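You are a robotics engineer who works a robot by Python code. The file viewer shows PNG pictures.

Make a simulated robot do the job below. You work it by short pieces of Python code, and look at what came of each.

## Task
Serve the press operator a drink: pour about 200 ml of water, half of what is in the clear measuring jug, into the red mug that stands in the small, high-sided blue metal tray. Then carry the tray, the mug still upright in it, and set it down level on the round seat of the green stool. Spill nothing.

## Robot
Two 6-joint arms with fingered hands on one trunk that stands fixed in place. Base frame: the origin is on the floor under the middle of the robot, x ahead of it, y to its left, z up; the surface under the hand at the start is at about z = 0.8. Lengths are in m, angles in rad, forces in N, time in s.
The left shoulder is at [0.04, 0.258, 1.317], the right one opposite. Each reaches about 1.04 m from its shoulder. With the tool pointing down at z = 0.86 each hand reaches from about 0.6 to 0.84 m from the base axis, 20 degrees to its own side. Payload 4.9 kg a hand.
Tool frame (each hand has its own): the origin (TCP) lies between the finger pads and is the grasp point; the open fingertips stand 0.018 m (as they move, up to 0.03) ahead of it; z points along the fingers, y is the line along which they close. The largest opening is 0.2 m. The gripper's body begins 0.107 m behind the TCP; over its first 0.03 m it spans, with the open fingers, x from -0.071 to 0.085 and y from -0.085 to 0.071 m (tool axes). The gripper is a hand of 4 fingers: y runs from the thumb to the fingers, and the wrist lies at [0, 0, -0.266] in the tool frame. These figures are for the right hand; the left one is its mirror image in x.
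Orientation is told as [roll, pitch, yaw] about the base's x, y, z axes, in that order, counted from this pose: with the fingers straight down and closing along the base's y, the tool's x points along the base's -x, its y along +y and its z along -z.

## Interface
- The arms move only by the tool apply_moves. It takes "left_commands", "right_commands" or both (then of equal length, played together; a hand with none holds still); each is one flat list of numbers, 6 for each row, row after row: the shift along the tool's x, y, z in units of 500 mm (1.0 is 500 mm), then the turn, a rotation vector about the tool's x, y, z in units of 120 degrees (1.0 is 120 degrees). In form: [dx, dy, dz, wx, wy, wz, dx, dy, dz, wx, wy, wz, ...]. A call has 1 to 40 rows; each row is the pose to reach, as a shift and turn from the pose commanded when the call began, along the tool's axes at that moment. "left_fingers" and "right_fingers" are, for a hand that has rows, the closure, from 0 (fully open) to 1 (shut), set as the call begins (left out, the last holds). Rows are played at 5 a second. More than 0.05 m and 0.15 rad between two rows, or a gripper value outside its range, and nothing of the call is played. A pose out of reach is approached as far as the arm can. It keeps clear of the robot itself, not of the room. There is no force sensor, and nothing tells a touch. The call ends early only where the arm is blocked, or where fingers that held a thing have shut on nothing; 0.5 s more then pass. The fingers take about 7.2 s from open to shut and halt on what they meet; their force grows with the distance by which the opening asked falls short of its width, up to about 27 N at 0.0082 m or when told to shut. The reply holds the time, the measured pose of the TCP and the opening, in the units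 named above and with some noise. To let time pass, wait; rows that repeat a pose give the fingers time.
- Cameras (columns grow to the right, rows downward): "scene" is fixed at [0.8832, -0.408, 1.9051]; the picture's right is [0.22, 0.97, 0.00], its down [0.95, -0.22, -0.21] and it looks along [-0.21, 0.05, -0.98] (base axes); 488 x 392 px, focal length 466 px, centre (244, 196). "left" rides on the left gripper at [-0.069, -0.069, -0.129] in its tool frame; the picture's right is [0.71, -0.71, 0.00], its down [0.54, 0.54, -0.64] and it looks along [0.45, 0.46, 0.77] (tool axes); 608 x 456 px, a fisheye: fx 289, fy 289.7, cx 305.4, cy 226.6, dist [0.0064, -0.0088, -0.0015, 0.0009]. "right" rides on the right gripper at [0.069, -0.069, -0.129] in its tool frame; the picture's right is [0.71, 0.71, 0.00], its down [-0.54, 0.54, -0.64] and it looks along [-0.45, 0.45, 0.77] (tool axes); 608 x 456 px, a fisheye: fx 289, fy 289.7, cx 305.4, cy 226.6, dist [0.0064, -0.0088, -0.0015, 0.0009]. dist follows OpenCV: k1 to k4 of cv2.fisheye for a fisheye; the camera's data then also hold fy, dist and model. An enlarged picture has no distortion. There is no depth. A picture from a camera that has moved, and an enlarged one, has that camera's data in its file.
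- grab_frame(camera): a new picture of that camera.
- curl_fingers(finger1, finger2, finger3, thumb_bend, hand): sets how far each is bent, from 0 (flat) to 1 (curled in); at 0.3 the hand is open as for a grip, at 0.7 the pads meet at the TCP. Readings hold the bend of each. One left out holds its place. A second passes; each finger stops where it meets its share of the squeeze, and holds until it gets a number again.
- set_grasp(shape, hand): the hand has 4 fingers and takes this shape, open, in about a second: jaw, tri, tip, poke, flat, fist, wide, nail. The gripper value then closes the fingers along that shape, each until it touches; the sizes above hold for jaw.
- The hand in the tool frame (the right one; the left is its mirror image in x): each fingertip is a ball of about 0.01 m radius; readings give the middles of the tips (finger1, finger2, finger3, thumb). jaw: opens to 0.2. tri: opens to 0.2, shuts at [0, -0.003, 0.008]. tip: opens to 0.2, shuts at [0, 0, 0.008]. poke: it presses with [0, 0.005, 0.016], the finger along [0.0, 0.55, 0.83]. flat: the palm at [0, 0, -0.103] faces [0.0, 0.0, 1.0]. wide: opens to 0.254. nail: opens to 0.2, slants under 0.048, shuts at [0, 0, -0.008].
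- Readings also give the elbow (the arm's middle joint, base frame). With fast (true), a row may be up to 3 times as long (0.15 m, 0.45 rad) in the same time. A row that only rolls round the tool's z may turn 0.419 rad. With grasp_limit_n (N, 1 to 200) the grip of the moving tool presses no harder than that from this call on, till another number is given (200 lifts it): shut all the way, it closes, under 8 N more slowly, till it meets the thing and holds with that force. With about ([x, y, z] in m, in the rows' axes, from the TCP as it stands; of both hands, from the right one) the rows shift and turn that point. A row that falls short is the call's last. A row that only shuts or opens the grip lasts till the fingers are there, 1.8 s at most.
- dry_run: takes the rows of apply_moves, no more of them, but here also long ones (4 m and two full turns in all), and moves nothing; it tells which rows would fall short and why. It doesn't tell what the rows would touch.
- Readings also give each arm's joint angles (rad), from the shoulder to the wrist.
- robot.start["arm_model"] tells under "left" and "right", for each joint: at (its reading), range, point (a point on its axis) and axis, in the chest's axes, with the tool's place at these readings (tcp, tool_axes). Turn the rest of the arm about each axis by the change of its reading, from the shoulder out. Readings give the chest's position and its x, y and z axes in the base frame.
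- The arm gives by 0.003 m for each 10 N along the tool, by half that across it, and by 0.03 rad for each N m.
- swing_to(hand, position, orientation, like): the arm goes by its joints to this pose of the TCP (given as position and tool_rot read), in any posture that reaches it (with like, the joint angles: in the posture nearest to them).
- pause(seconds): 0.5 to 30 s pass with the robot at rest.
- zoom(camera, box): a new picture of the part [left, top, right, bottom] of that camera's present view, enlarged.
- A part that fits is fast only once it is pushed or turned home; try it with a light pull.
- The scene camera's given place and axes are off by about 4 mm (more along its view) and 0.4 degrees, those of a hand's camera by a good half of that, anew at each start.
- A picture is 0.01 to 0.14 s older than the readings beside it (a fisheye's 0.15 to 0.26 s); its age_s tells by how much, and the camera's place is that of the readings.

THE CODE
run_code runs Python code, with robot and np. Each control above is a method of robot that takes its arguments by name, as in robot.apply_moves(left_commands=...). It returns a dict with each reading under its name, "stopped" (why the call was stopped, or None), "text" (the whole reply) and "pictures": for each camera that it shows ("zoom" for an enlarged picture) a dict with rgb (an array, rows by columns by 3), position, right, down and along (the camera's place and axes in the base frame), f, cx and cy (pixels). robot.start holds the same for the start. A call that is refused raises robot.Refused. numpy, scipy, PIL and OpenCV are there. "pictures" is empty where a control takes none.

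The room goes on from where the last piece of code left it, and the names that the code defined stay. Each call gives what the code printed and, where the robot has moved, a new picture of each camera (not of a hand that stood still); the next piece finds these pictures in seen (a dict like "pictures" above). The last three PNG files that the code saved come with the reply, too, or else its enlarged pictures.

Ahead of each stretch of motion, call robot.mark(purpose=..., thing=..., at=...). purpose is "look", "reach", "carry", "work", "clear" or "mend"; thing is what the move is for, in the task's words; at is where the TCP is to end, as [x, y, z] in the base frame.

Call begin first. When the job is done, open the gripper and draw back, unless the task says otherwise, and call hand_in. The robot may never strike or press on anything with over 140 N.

Request:
begin()

```text
The code runs in /workdir/runs/start0.
t: 0.0
left_position: [0.737, 0.0278, 1.096]
left_tool_rot: [0.001, 0.0, -0.453]
left_gripper_width: 0.2001
left_shape: jaw
left_bend: [0.3, 0.3, 0.3, 0.3]
left_fingertips: [[-0.1095, 0.0004, 0.0079], [0.0001, 0.1103, 0.0077], [0.1104, 0.0003, 0.0081], [-0.0006, -0.1103, 0.008]]
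left_joint angles: [1.196, -0.349, 0.0, 0.806, 1.023, -2.714, 2.546]
left_elbow: [0.3796, 0.134, 1.2212]
right_position: [0.4914, -0.5599, 1.1389]
right_tool_rot: [-0.001, 0.003, -0.452]
right_gripper_width: 0.1996
right_shape: jaw
right_bend: [0.3, 0.3, 0.3, 0.3]
right_fingertips: [[0.1086, 0.0002, 0.0081], [-0.0003, 0.1086, 0.0087], [-0.1094, -0.0006, 0.0076], [0.0003, -0.1099, 0.0077]]
right_joint angles: [-0.169, 2.065, 0.0, 1.728, -1.574, 1.585, 1.696]
right_elbow: [0.1037, -0.5872, 1.4873]
chest position: [-0.0001, 0.0013, 1.3163]
chest axes: [[1.0, 0.0, 0.0], [0.0, 1.0, 0.0], [0.0, 0.0, 1.0]]
at 0 s; pictures: scene, right, left
```

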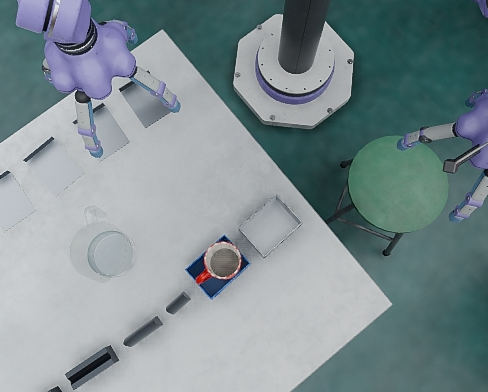

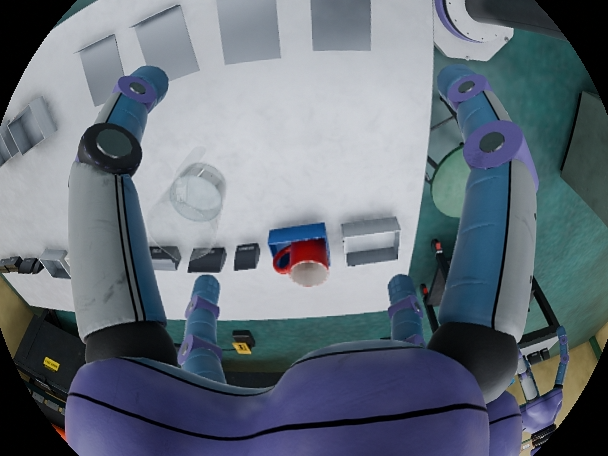

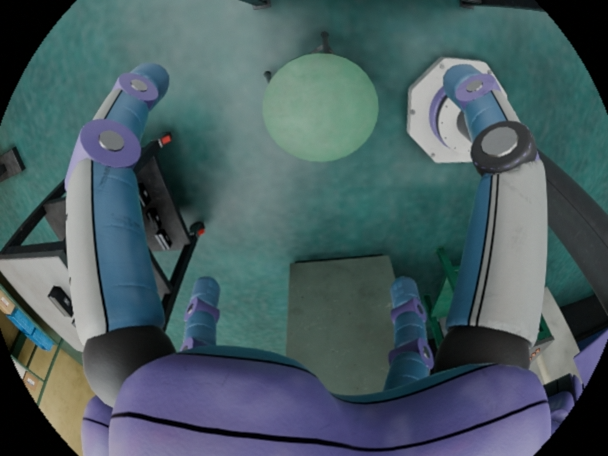

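```python
import json
print(robot.start.keys())
for k,v in robot.start.items():
    if k not in('pictures','text'): print(k, v)
for c,p in robot.start['pictures'].items():
    print(c,{k:v for k,v in p.items() if k!='rgb'})
z1=robot.zoom(camera='scene',box=[175,190,315,310])
z2=robot.zoom(camera='scene',box=[55,190,165,295])
z3=robot.zoom(camera='scene',box=[315,115,475,270])
print({k:v for k,v in z1['pictures']['zoom'].items() if k!='rgb'}, z1['pictures']['zoom']['rgb'].shape)
```

```text
dict_keys(['stopped', 'text', 't', 'left_position', 'left_tool_rot', 'left_gripper_width', 'left_shape', 'left_bend', 'left_fingertips', 'left_joint angles', 'left_elbow', 'right_position', 'right_tool_rot', 'right_gripper_width', 'right_shape', 'right_bend', 'right_fingertips', 'right_joint angles', 'right_elbow', 'chest position', 'chest axes', 'pictures', 'arm_model'])
stopped None
t 0.0
left_position [0.737, 0.0278, 1.096]
left_tool_rot [0.001, 0.0, -0.453]
left_gripper_width 0.2001
left_shape jaw
left_bend [0.3, 0.3, 0.3, 0.3]
left_fingertips [[-0.1095, 0.0004, 0.0079], [0.0001, 0.1103, 0.0077], [0.1104, 0.0003, 0.0081], [-0.0006, -0.1103, 0.008]]
left_joint angles [1.196, -0.349, 0.0, 0.806, 1.023, -2.714, 2.546]
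left_elbow [0.3796, 0.134, 1.2212]
right_position [0.4914, -0.5599, 1.1389]
right_tool_rot [-0.001, 0.003, -0.452]
right_gripper_width 0.1996
right_shape jaw
right_bend [0.3, 0.3, 0.3, 0.3]
right_fingertips [[0.1086, 0.0002, 0.0081], [-0.0003, 0.1086, 0.0087], [-0.1094, -0.0006, 0.0076], [0.0003, -0.1099, 0.0077]]
right_joint angles [-0.169, 2.065, 0.0, 1.728, -1.574, 1.585, 1.696]
right_elbow [0.1037, -0.5872, 1.4873]
chest position [-0.0001, 0.0013, 1.3163]
chest axes [[1.0, 0.0, 0.0], [0.0, 1.0, 0.0], [0.0, 0.0, 1.0]]
arm_model {'left': {'at': [1.19573, -0.34889, 0.0, 0.80582, 1.02206, -2.71451, 2.54556], 'range': [[-1.15192, 2.96706], [-0.40143, 2.56563], [0.0, 0.0], [0.03491, 2.51327], [-2.86234, 2.86234], [-2.86234, 2.86234], [-3.00197, 3.00197]], 'point': [[0.04, 0.1816, 0.0], [0.04, 0.2581, 0.0], [0.1379, 0.2198, -0.0385], [0.3783, 0.1305, -0.098], [0.5014, 0.0923, -0.0721], [0.7367, 0.0283, 0.045], [0.7368, 0.0283, -0.01]], 'axis': [[0.0, -1.0, 0.0], [0.3663, 0.0, 0.9305], [0.0, 0.0, 0.0], [-0.3181, -0.9398, 0.1252], [-0.8698, 0.2367, -0.4329], [-0.8574, -0.1239, 0.4995], [-0.0007, -0.0001, 1.0]], 'slides': [False, False, False, False, False, False, False], 'tcp': [0.7369, 0.0283, -0.2207], 'tool_axes': [[-0.8994, 0.4372, -0.0006], [0.4372, 0.8994, 0.0004], [0.0007, 0.0001, -1.0]]}, 'right': {'at': [-0.16947, 2.06507, 0.0, 1.72857, -1.57499, 1.58424, 1.69698], 'range': [[-1.15192, 2.96706], [-0.40143, 2.56563], [0.0, 0.0], [0.03491, 2.51327], [-2.86234, 2.86234], [-2.86234, 2.86234], [-3.00197, 3.00197]], 'point': [[0.04, -0.1817, 0.0], [0.04, -0.2581, 0.0], [0.049, -0.3567, 0.0523], [0.1022, -0.5866, 0.169], [0.2322, -0.5975, 0.1526], [0.4921, -0.5601, 0.0877], [0.4921, -0.5601, 0.0327]], 'axis': [[0.0, -1.0, 0.0], [-0.9857, 0.0, 0.1687], [0.0, 0.0, 0.0], [0.1485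, 0.4744, 0.8677], [0.9608, 0.1383, -0.2401], [0.2775, 0.8203, -0.5002], [0.0, 0.0, -1.0]], 'slides': [False, False, False, False, False, False, False], 'tcp': [0.4921, -0.5601, -0.178], 'tool_axes': [[-0.8994, 0.4371, 0.0], [0.4371, 0.8994, 0.0], [0.0, 0.0, -1.0]]}}
scene {'position': array([ 0.8832, -0.408 ,  1.9051]), 'right': array([0.2247, 0.9744, 0.    ]), 'down': array([ 0.9521, -0.2196, -0.2128]), 'along': array([-0.2073,  0.0478, -0.9771]), 'f': 466.1, 'cx': 244.0, 'cy': 196.0, 'age_s': 0.104}
right {'position': array([ 0.4005, -0.591 ,  1.2683]), 'right': array([-0.3277,  0.9448,  0.0016]), 'down': array([0.724 , 0.25  , 0.6429]), 'along': array([ 0.607 ,  0.2117, -0.7659]), 'f': 289.0, 'cx': 305.4, 'cy': 226.6, 'fy': 289.7, 'dist': array([ 0.0064, -0.0088, -0.0015,  0.0009]), 'model': 'fisheye', 'age_s': 0.182}
left {'position': array([ 0.7688, -0.064 ,  1.2249]), 'right': array([-9.455e-01, -3.256e-01, -4.000e-04]), 'down': array([-0.2496,  0.724 ,  0.6431]), 'along': array([-0.209 ,  0.6082, -0.7658]), 'f': 289.0, 'cx': 305.4, 'cy': 226.6, 'fy': 289.7, 'dist': array([ 0.0064, -0.0088, -0.0015,  0.0009]), 'model': 'fisheye', 'age_s': 0.184}
{'position': array([ 0.8832, -0.408 ,  1.9051]), 'right': array([0.2247, 0.9744, 0.    ]), 'down': array([ 0.9521, -0.2196, -0.2128]), 'along': array([-0.2073,  0.0478, -0.9771]), 'f': 1522.7, 'cx': 240.7, 'cy': 19.6, 'age_s': 0.104} (392, 488, 3)
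at 0 s; pictures: 002_zoom.png, 003_zoom.png, 004_zoom.png
```

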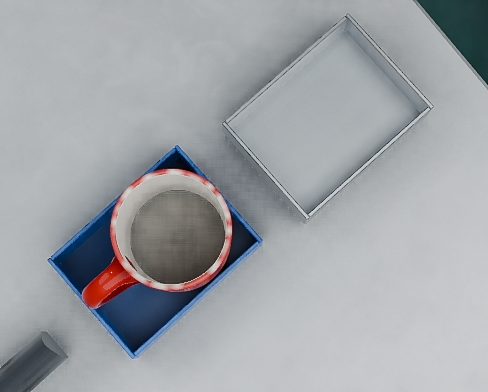

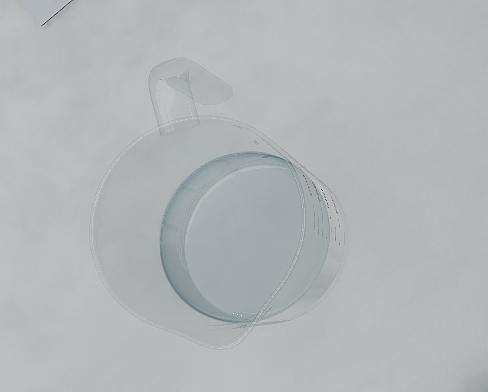

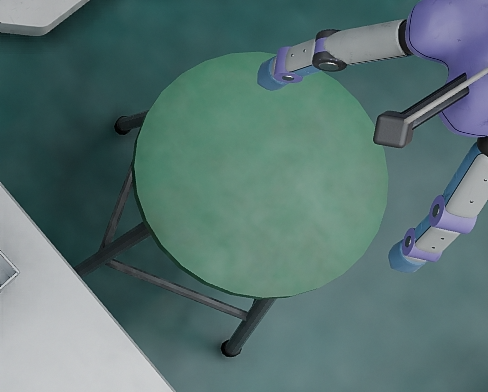

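```python
r1=robot.zoom(camera='right',box=[135,135,265,270])
r2=robot.zoom(camera='right',box=[250,205,350,295])
l1=robot.zoom(camera='left',box=[240,25,400,175])
for z in (z2,z3,r1,r2,l1):
    print({k:v for k,v in z['pictures']['zoom'].items() if k!='rgb'}, z['pictures']['zoom']['rgb'].shape)
```

```text
{'position': array([ 0.8832, -0.408 ,  1.9051]), 'right': array([0.2247, 0.9744, 0.    ]), 'down': array([ 0.9521, -0.2196, -0.2128]), 'along': array([-0.2073,  0.0478, -0.9771]), 'f': 1740.3, 'cx': 744.3, 'cy': 22.4, 'age_s': 0.104} (392, 488, 3)
{'position': array([ 0.8832, -0.408 ,  1.9051]), 'right': array([0.2247, 0.9744, 0.    ]), 'down': array([ 0.9521, -0.2196, -0.2128]), 'along': array([-0.2073,  0.0478, -0.9771]), 'f': 1178.9, 'cx': -129.1, 'cy': 204.9, 'age_s': 0.104} (392, 488, 3)
{'position': array([ 0.4005, -0.591 ,  1.2683]), 'right': array([-0.3277,  0.9448,  0.0016]), 'down': array([0.724 , 0.25  , 0.6429]), 'along': array([ 0.607 ,  0.2117, -0.7659]), 'f': 1095.4, 'cx': 762.3, 'cy': 414.4, 'age_s': 0.182} (608, 608, 3)
{'position': array([ 0.4005, -0.591 ,  1.2683]), 'right': array([-0.3277,  0.9448,  0.0016]), 'down': array([0.724 , 0.25  , 0.6429]), 'along': array([ 0.607 ,  0.2117, -0.7659]), 'f': 1706.1, 'cx': 337.3, 'cy': 160.4, 'age_s': 0.182} (608, 608, 3)
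{'position': array([ 0.7688, -0.064 ,  1.2249]), 'right': array([-9.455e-01, -3.256e-01, -4.000e-04]), 'down': array([-0.2496,  0.724 ,  0.6431]), 'along': array([-0.209 ,  0.6082, -0.7658]), 'f': 874.6, 'cx': 245.1, 'cy': 765.4, 'age_s': 0.184} (608, 608, 3)
at 0 s; pictures: 005_zoom.png, 006_zoom.png, 007_zoom.png
```

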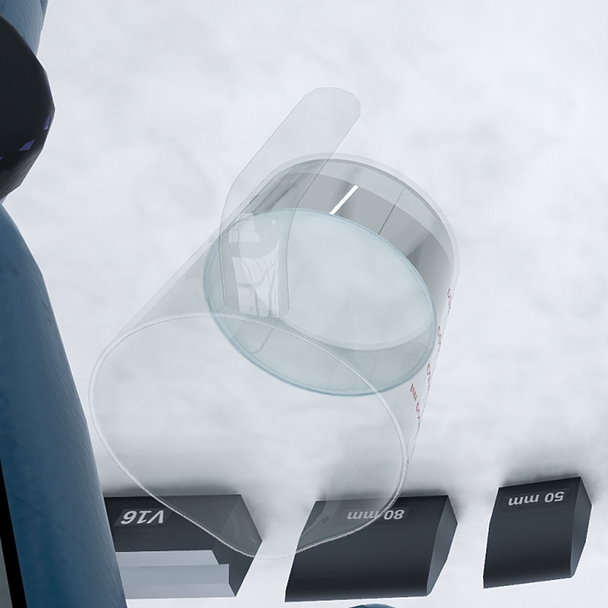

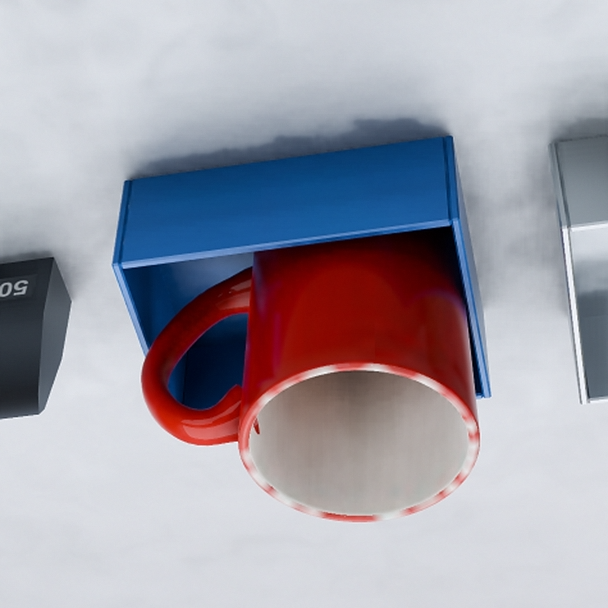

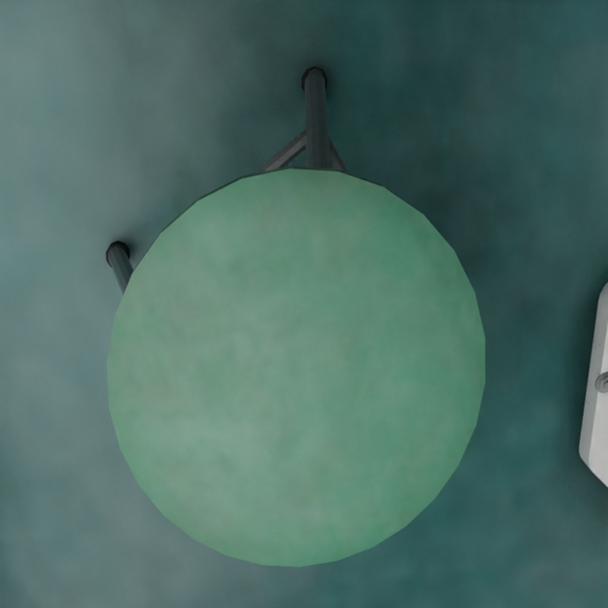

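```python
from PIL import Image, ImageDraw
import cv2
from scipy.spatial.transform import Rotation as Rot
from scipy.optimize import least_squares
np.set_printoptions(precision=4,suppress=True,linewidth=150)
def P(z): return z['pictures']['zoom']
def ray(p,u,v):
    x=(u-p['cx'])/p['f']; y=(v-p['cy'])/p.get('fy',p['f'])
    if p.get('model')=='fisheye':
        pts=cv2.fisheye.undistortPoints(np.array([[[x,y]]],float),np.eye(3),np.array(p['dist']))
        x,y=pts[0,0]
    d=x*p['right']+y*p['down']+p['along']
    return np.array(p['position']),d/np.linalg.norm(d)
def onz(p,u,v,z):
    o,d=ray(p,u,v); return o+d*(z-o[2])/d[2]
def tri(*obs):
    A=np.zeros((3,3));b=np.zeros(3);R=[]
    for p,u,v in obs:
        o,d=ray(p,u,v);M=np.eye(3)-np.outer(d,d);A+=M;b+=M@o;R.append((o,M))
    X=np.linalg.solve(A,b)
    return X,[round(float(np.linalg.norm(M@(X-o))),4) for o,M in R]
def proj(p,X):
    X=np.atleast_2d(X)-p['position']
    c=np.stack([X@p['right'],X@p['down'],X@p['along']],1)
    if p.get('model')=='fisheye':
        r=np.hypot(c[:,0],c[:,1]);th=np.arctan2(r,c[:,2]);k=p['dist']
        td=th*(1+k[0]*th**2+k[1]*th**4+k[2]*th**6+k[3]*th**8)
        return np.stack([p['cx']+p['f']*td*c[:,0]/r,p['cy']+p['fy']*td*c[:,1]/r],1)
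    return np.stack([p['cx']+p['f']*c[:,0]/c[:,2],p['cy']+p['f']*c[:,1]/c[:,2]],1)
for n,a,b in [('A',(177,146),(460,220)),('B',(263,241),(491,397)),('D',(49,260),(113,264))]:
    print(n,tri((P(z1),*a),(P(r2),*b)))
def up(p,name,s=2,contrast=False):
    a=p['rgb']
    if contrast:
        g=a.astype(float); m=cv2.GaussianBlur(g,(0,0),25); a=np.clip(128+(g-m)*5,0,255).astype('uint8')
    Image.fromarray(a).resize((a.shape[1]*s,a.shape[0]*s),Image.BICUBIC).save(name)
up(P(z2),'a.png',2,True);up(P(r1),'b.png',2,True);up(P(z1),'c.png',2)
```

```text
A (array([ 0.7395, -0.4246,  0.8521]), [0.0052, 0.0052])
B (array([ 0.8168, -0.3814,  0.851 ]), [0.0054, 0.0054])
D (array([ 0.7956, -0.5272,  0.8527]), [0.0053, 0.0053])
at 0 s; pictures: a.png, b.png, c.png
```

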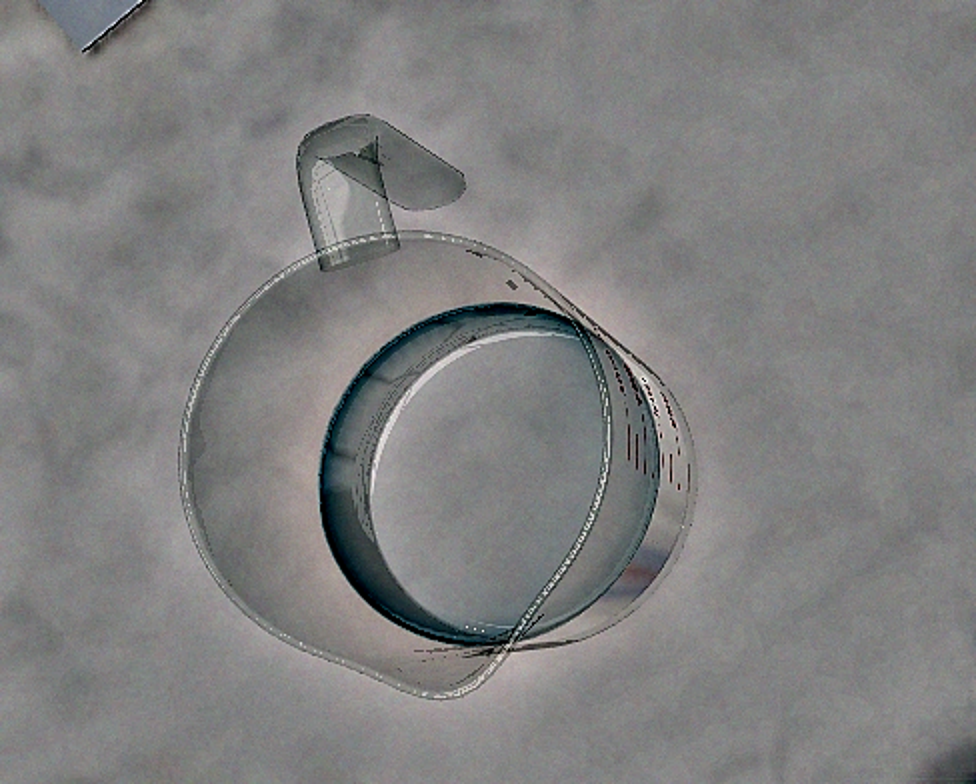

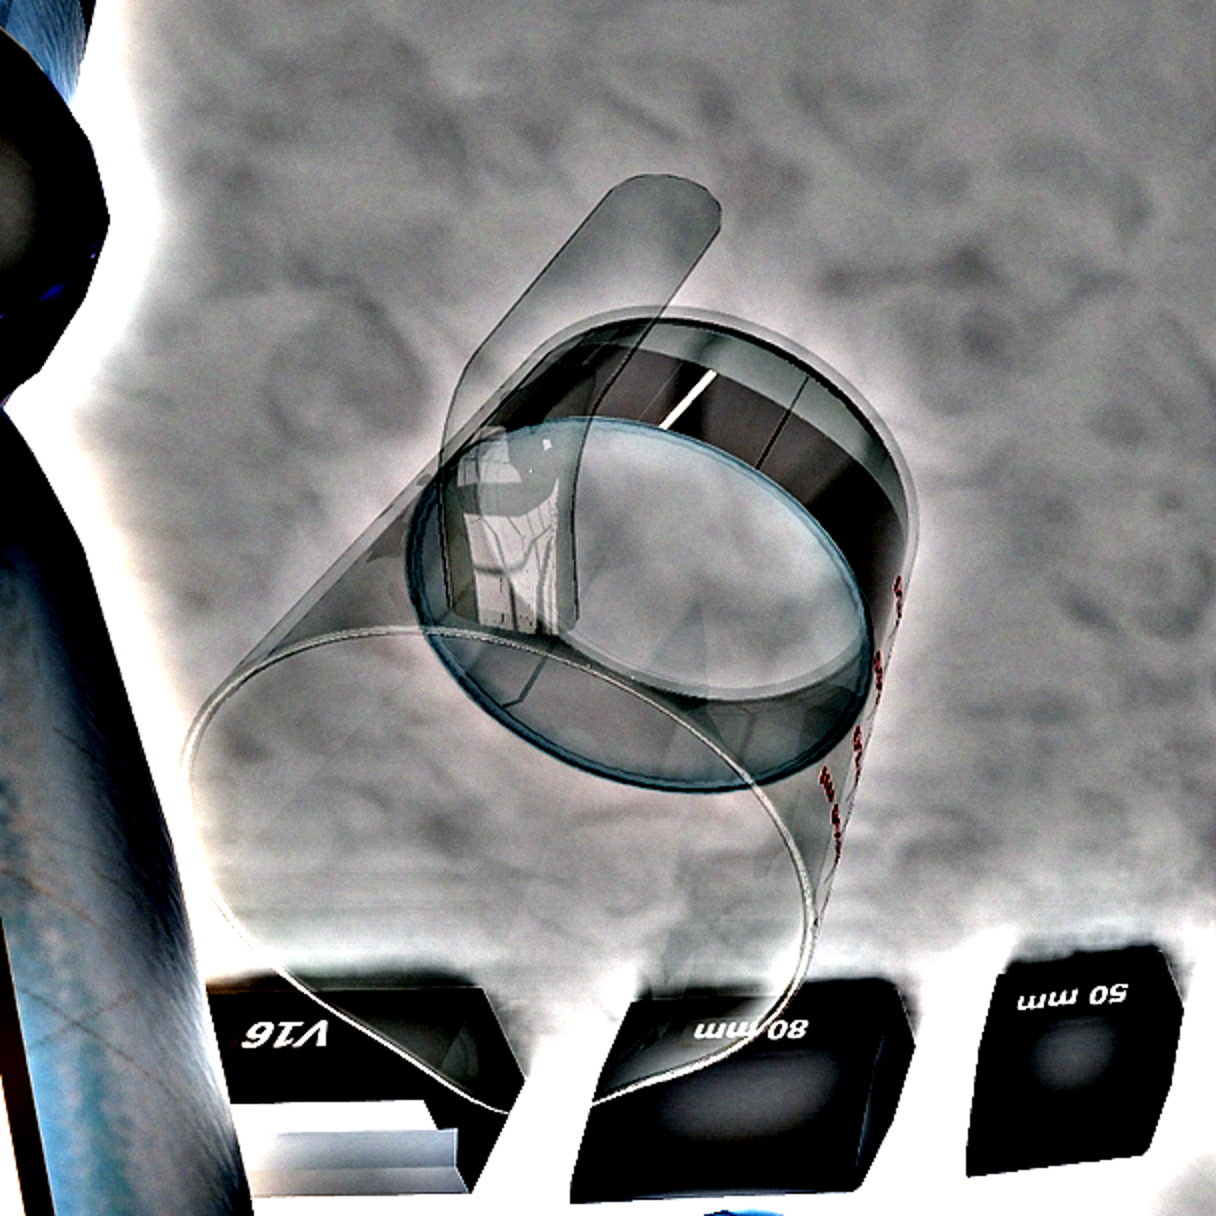

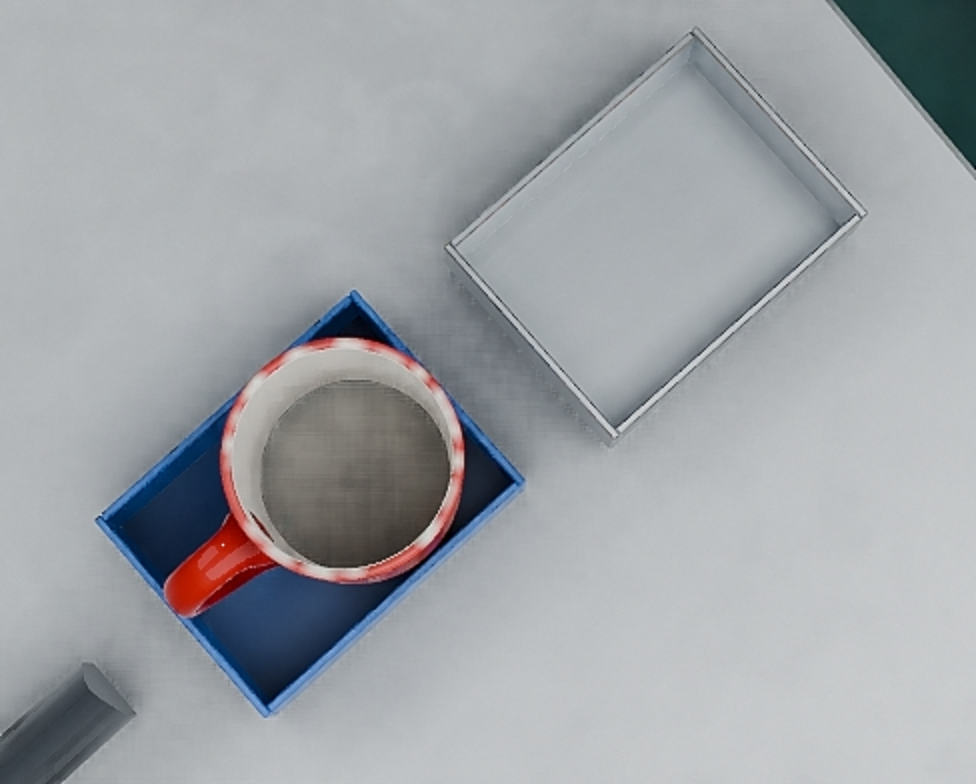

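```python
def toolR(rpy):
    return Rot.from_euler('xyz',rpy).as_matrix()@np.diag([-1.,1,-1])
def rpyof(R): return Rot.from_matrix(R@np.diag([-1.,1,-1])).as_euler('xyz')
S=robot.start
def tips(s,h): return np.array(s[h+'_position'])+np.array(s[h+'_fingertips'])@toolR(s[h+'_tool_rot']).T
def draw(p,name,pts=(),lines=(),s=2,contrast=False,rad=3):
    a=p['rgb']
    if contrast:
        g=a.astype(float); m=cv2.GaussianBlur(g,(0,0),25); a=np.clip(128+(g-m)*4,0,255).astype('uint8')
    im=Image.fromarray(a).resize((a.shape[1]*s,a.shape[0]*s),Image.BICUBIC);d=ImageDraw.Draw(im)
    for X in pts:
        u,v=proj(p,X)[0]*s; d.ellipse([u-rad,v-rad,u+rad,v+rad],outline=(255,0,0))
    for L in lines:
        d.line([tuple(q) for q in proj(p,np.array(L))*s],fill=(0,255,0))
    im.save(name)
z4=robot.zoom(camera='scene',box=[70,70,195,170])
z5=robot.zoom(camera='scene',box=[363,125,488,230])
z6=robot.zoom(camera='scene',box=[220,0,370,135])
draw(P(z4),'a.png',tips(S,'right'));draw(P(z5),'b.png',tips(S,'left'));draw(P(z6),'c.png',[[0,0,0],[0,0,.1],[0,0,.2]])
print(proj(P(z4),tips(S,'right'))*2,proj(P(z5),tips(S,'left'))*2)
```

```text
[[ 455.4923 -202.8037]
 [ 784.6044  320.986 ]
 [ 182.146   665.9028]
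 [-136.3407  116.9668]] [[ 701.9304  712.5518]
 [1213.5968  377.5209]
 [ 817.1911 -132.2206]
 [ 311.3733  185.6871]]
at 0 s; pictures: a.png, b.png, c.png
```

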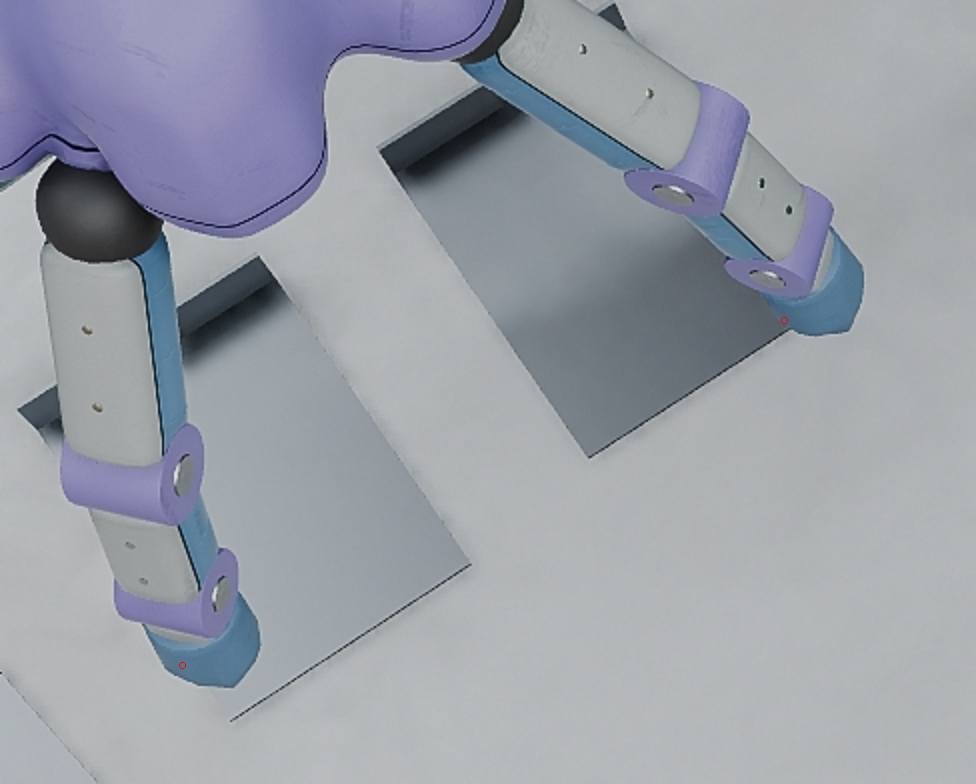

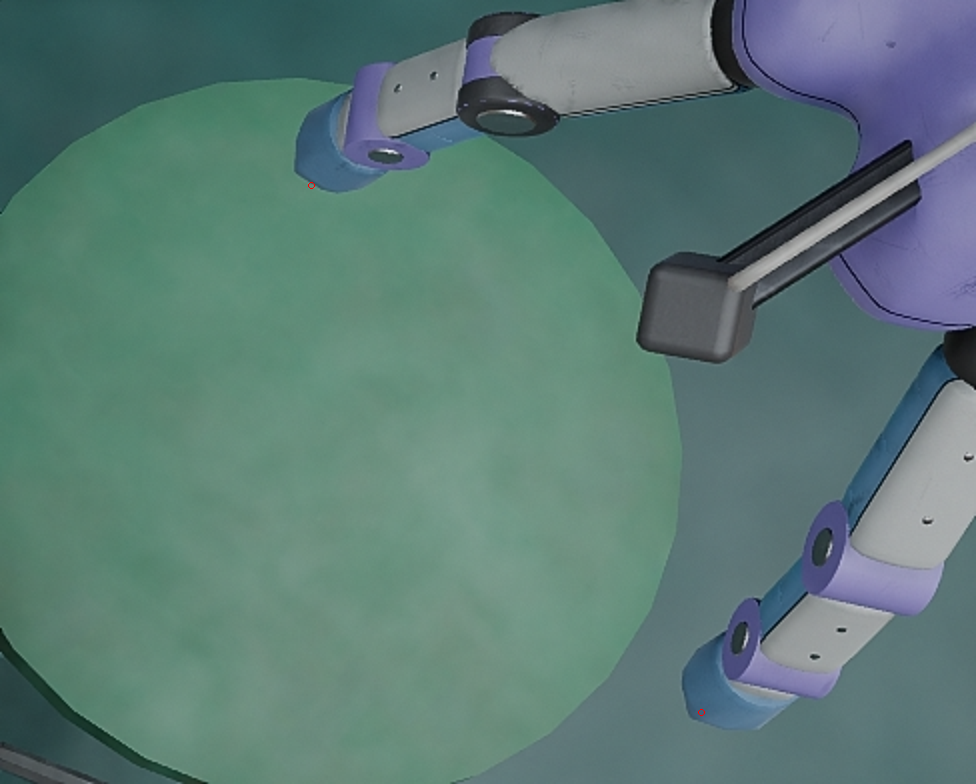

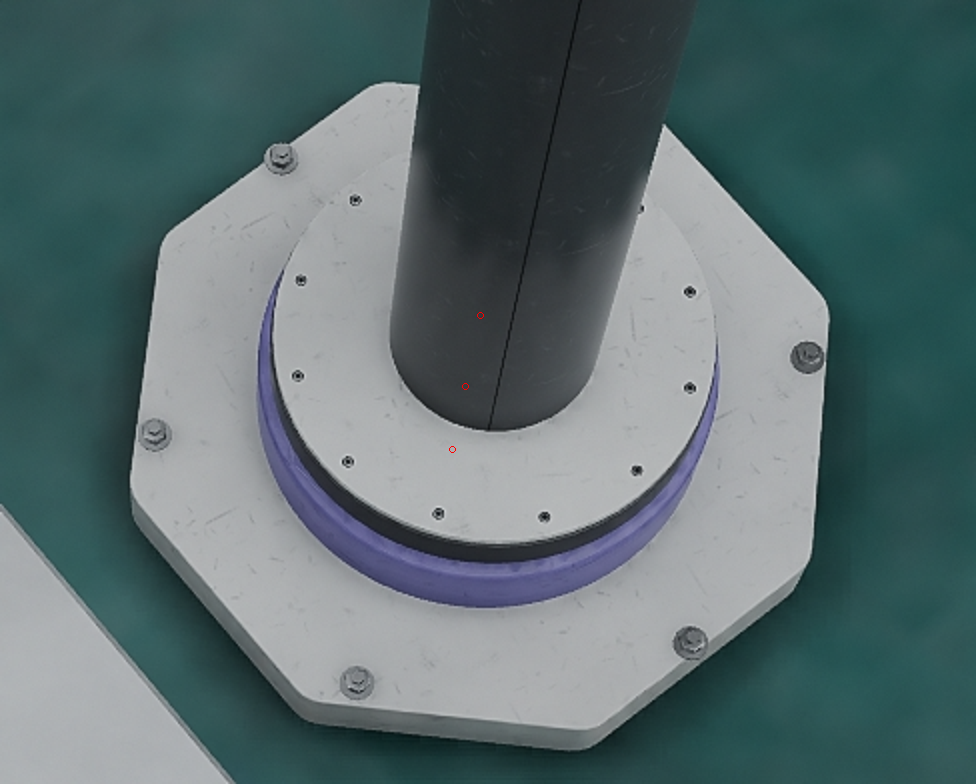

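```python
r3=robot.zoom(camera='right',box=[205,0,385,110])
r4=robot.zoom(camera='right',box=[415,0,525,80])
l2=robot.zoom(camera='left',box=[395,45,520,175])
up(P(r3),'a.png');up(P(r4),'b.png');up(P(l2),'c.png')
```

```text
at 0 s; pictures: a.png, b.png, c.png
```

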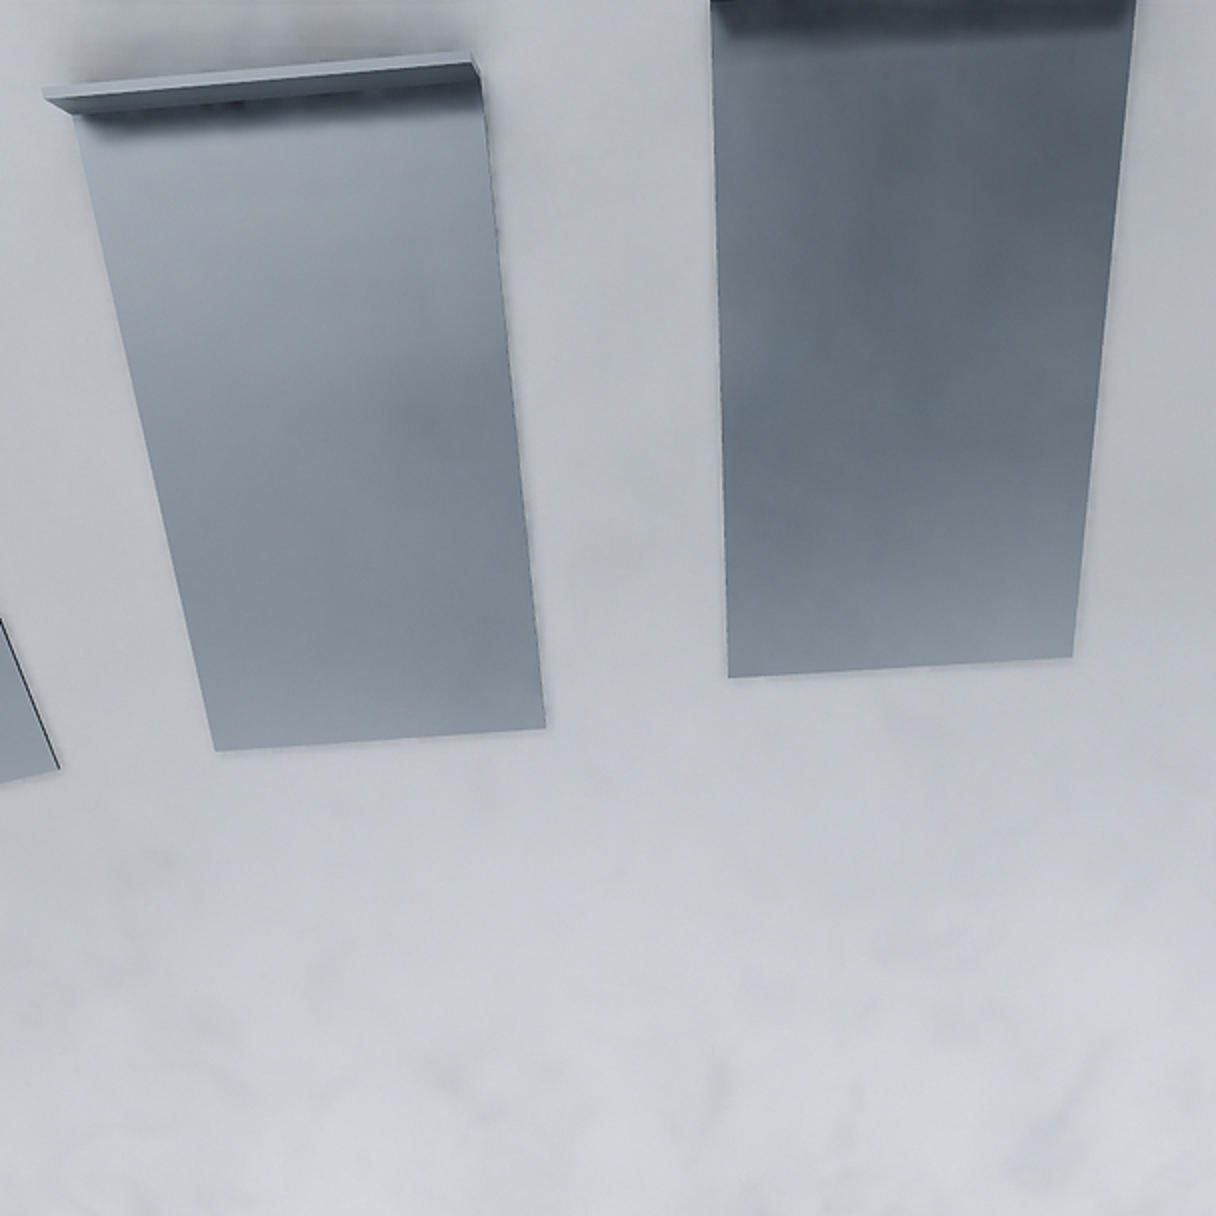

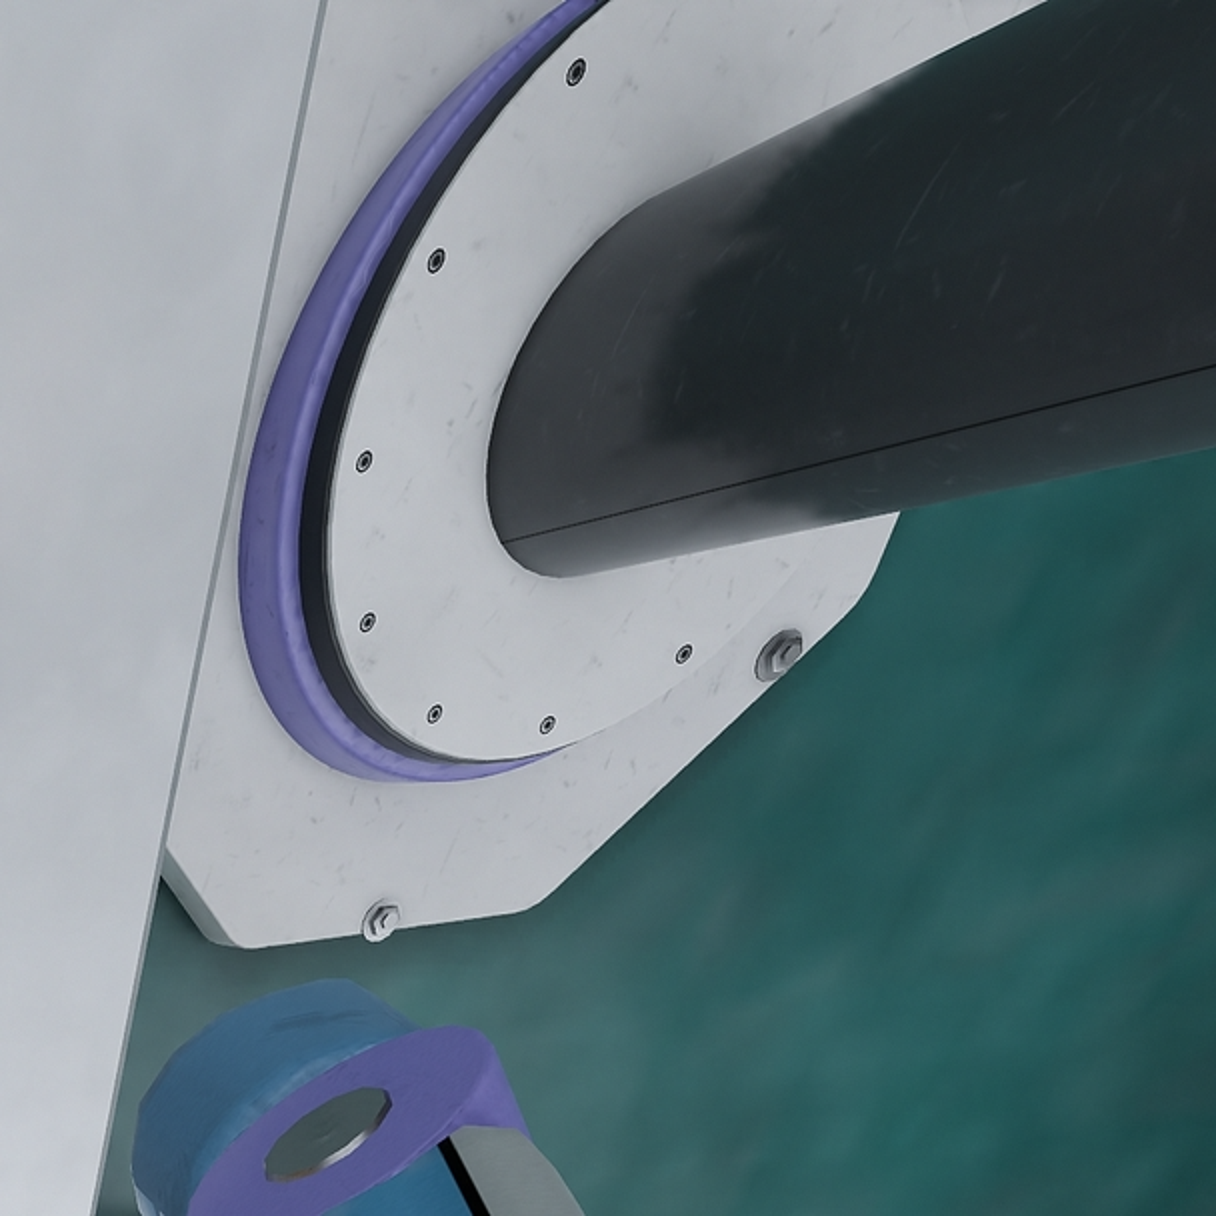

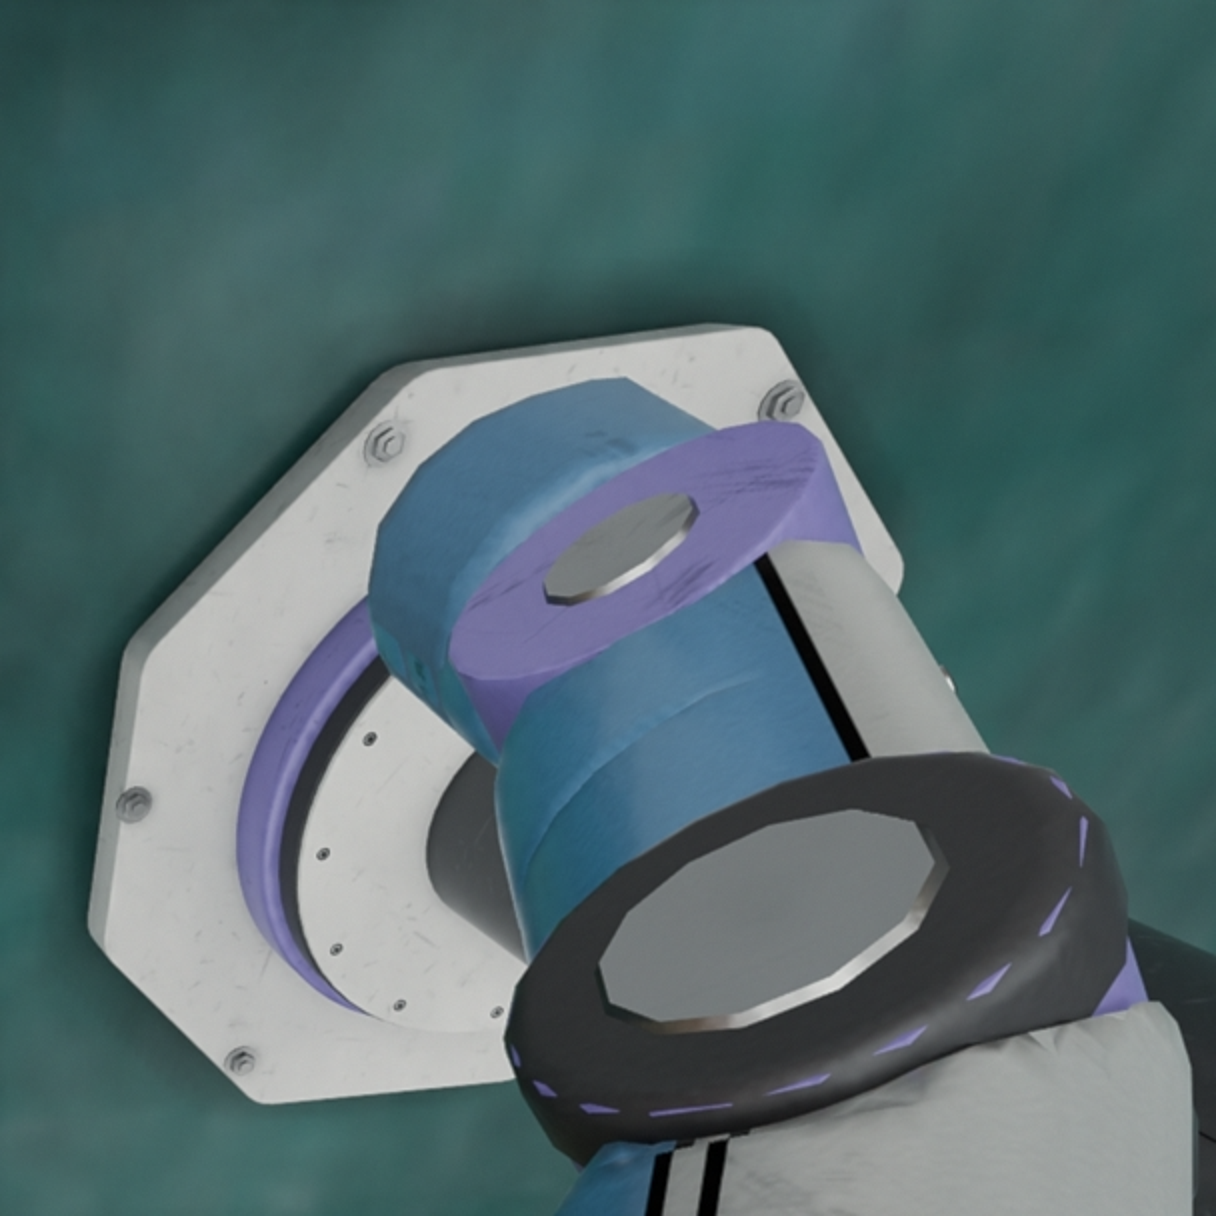

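```python
r5=robot.zoom(camera='right',box=[325,205,425,305])
r6=robot.zoom(camera='right',box=[410,100,500,230])
up(P(r5),'a.png');up(P(r6),'b.png');up(P(r2),'c.png')
```

```text
at 0 s; pictures: a.png, b.png, c.png
```

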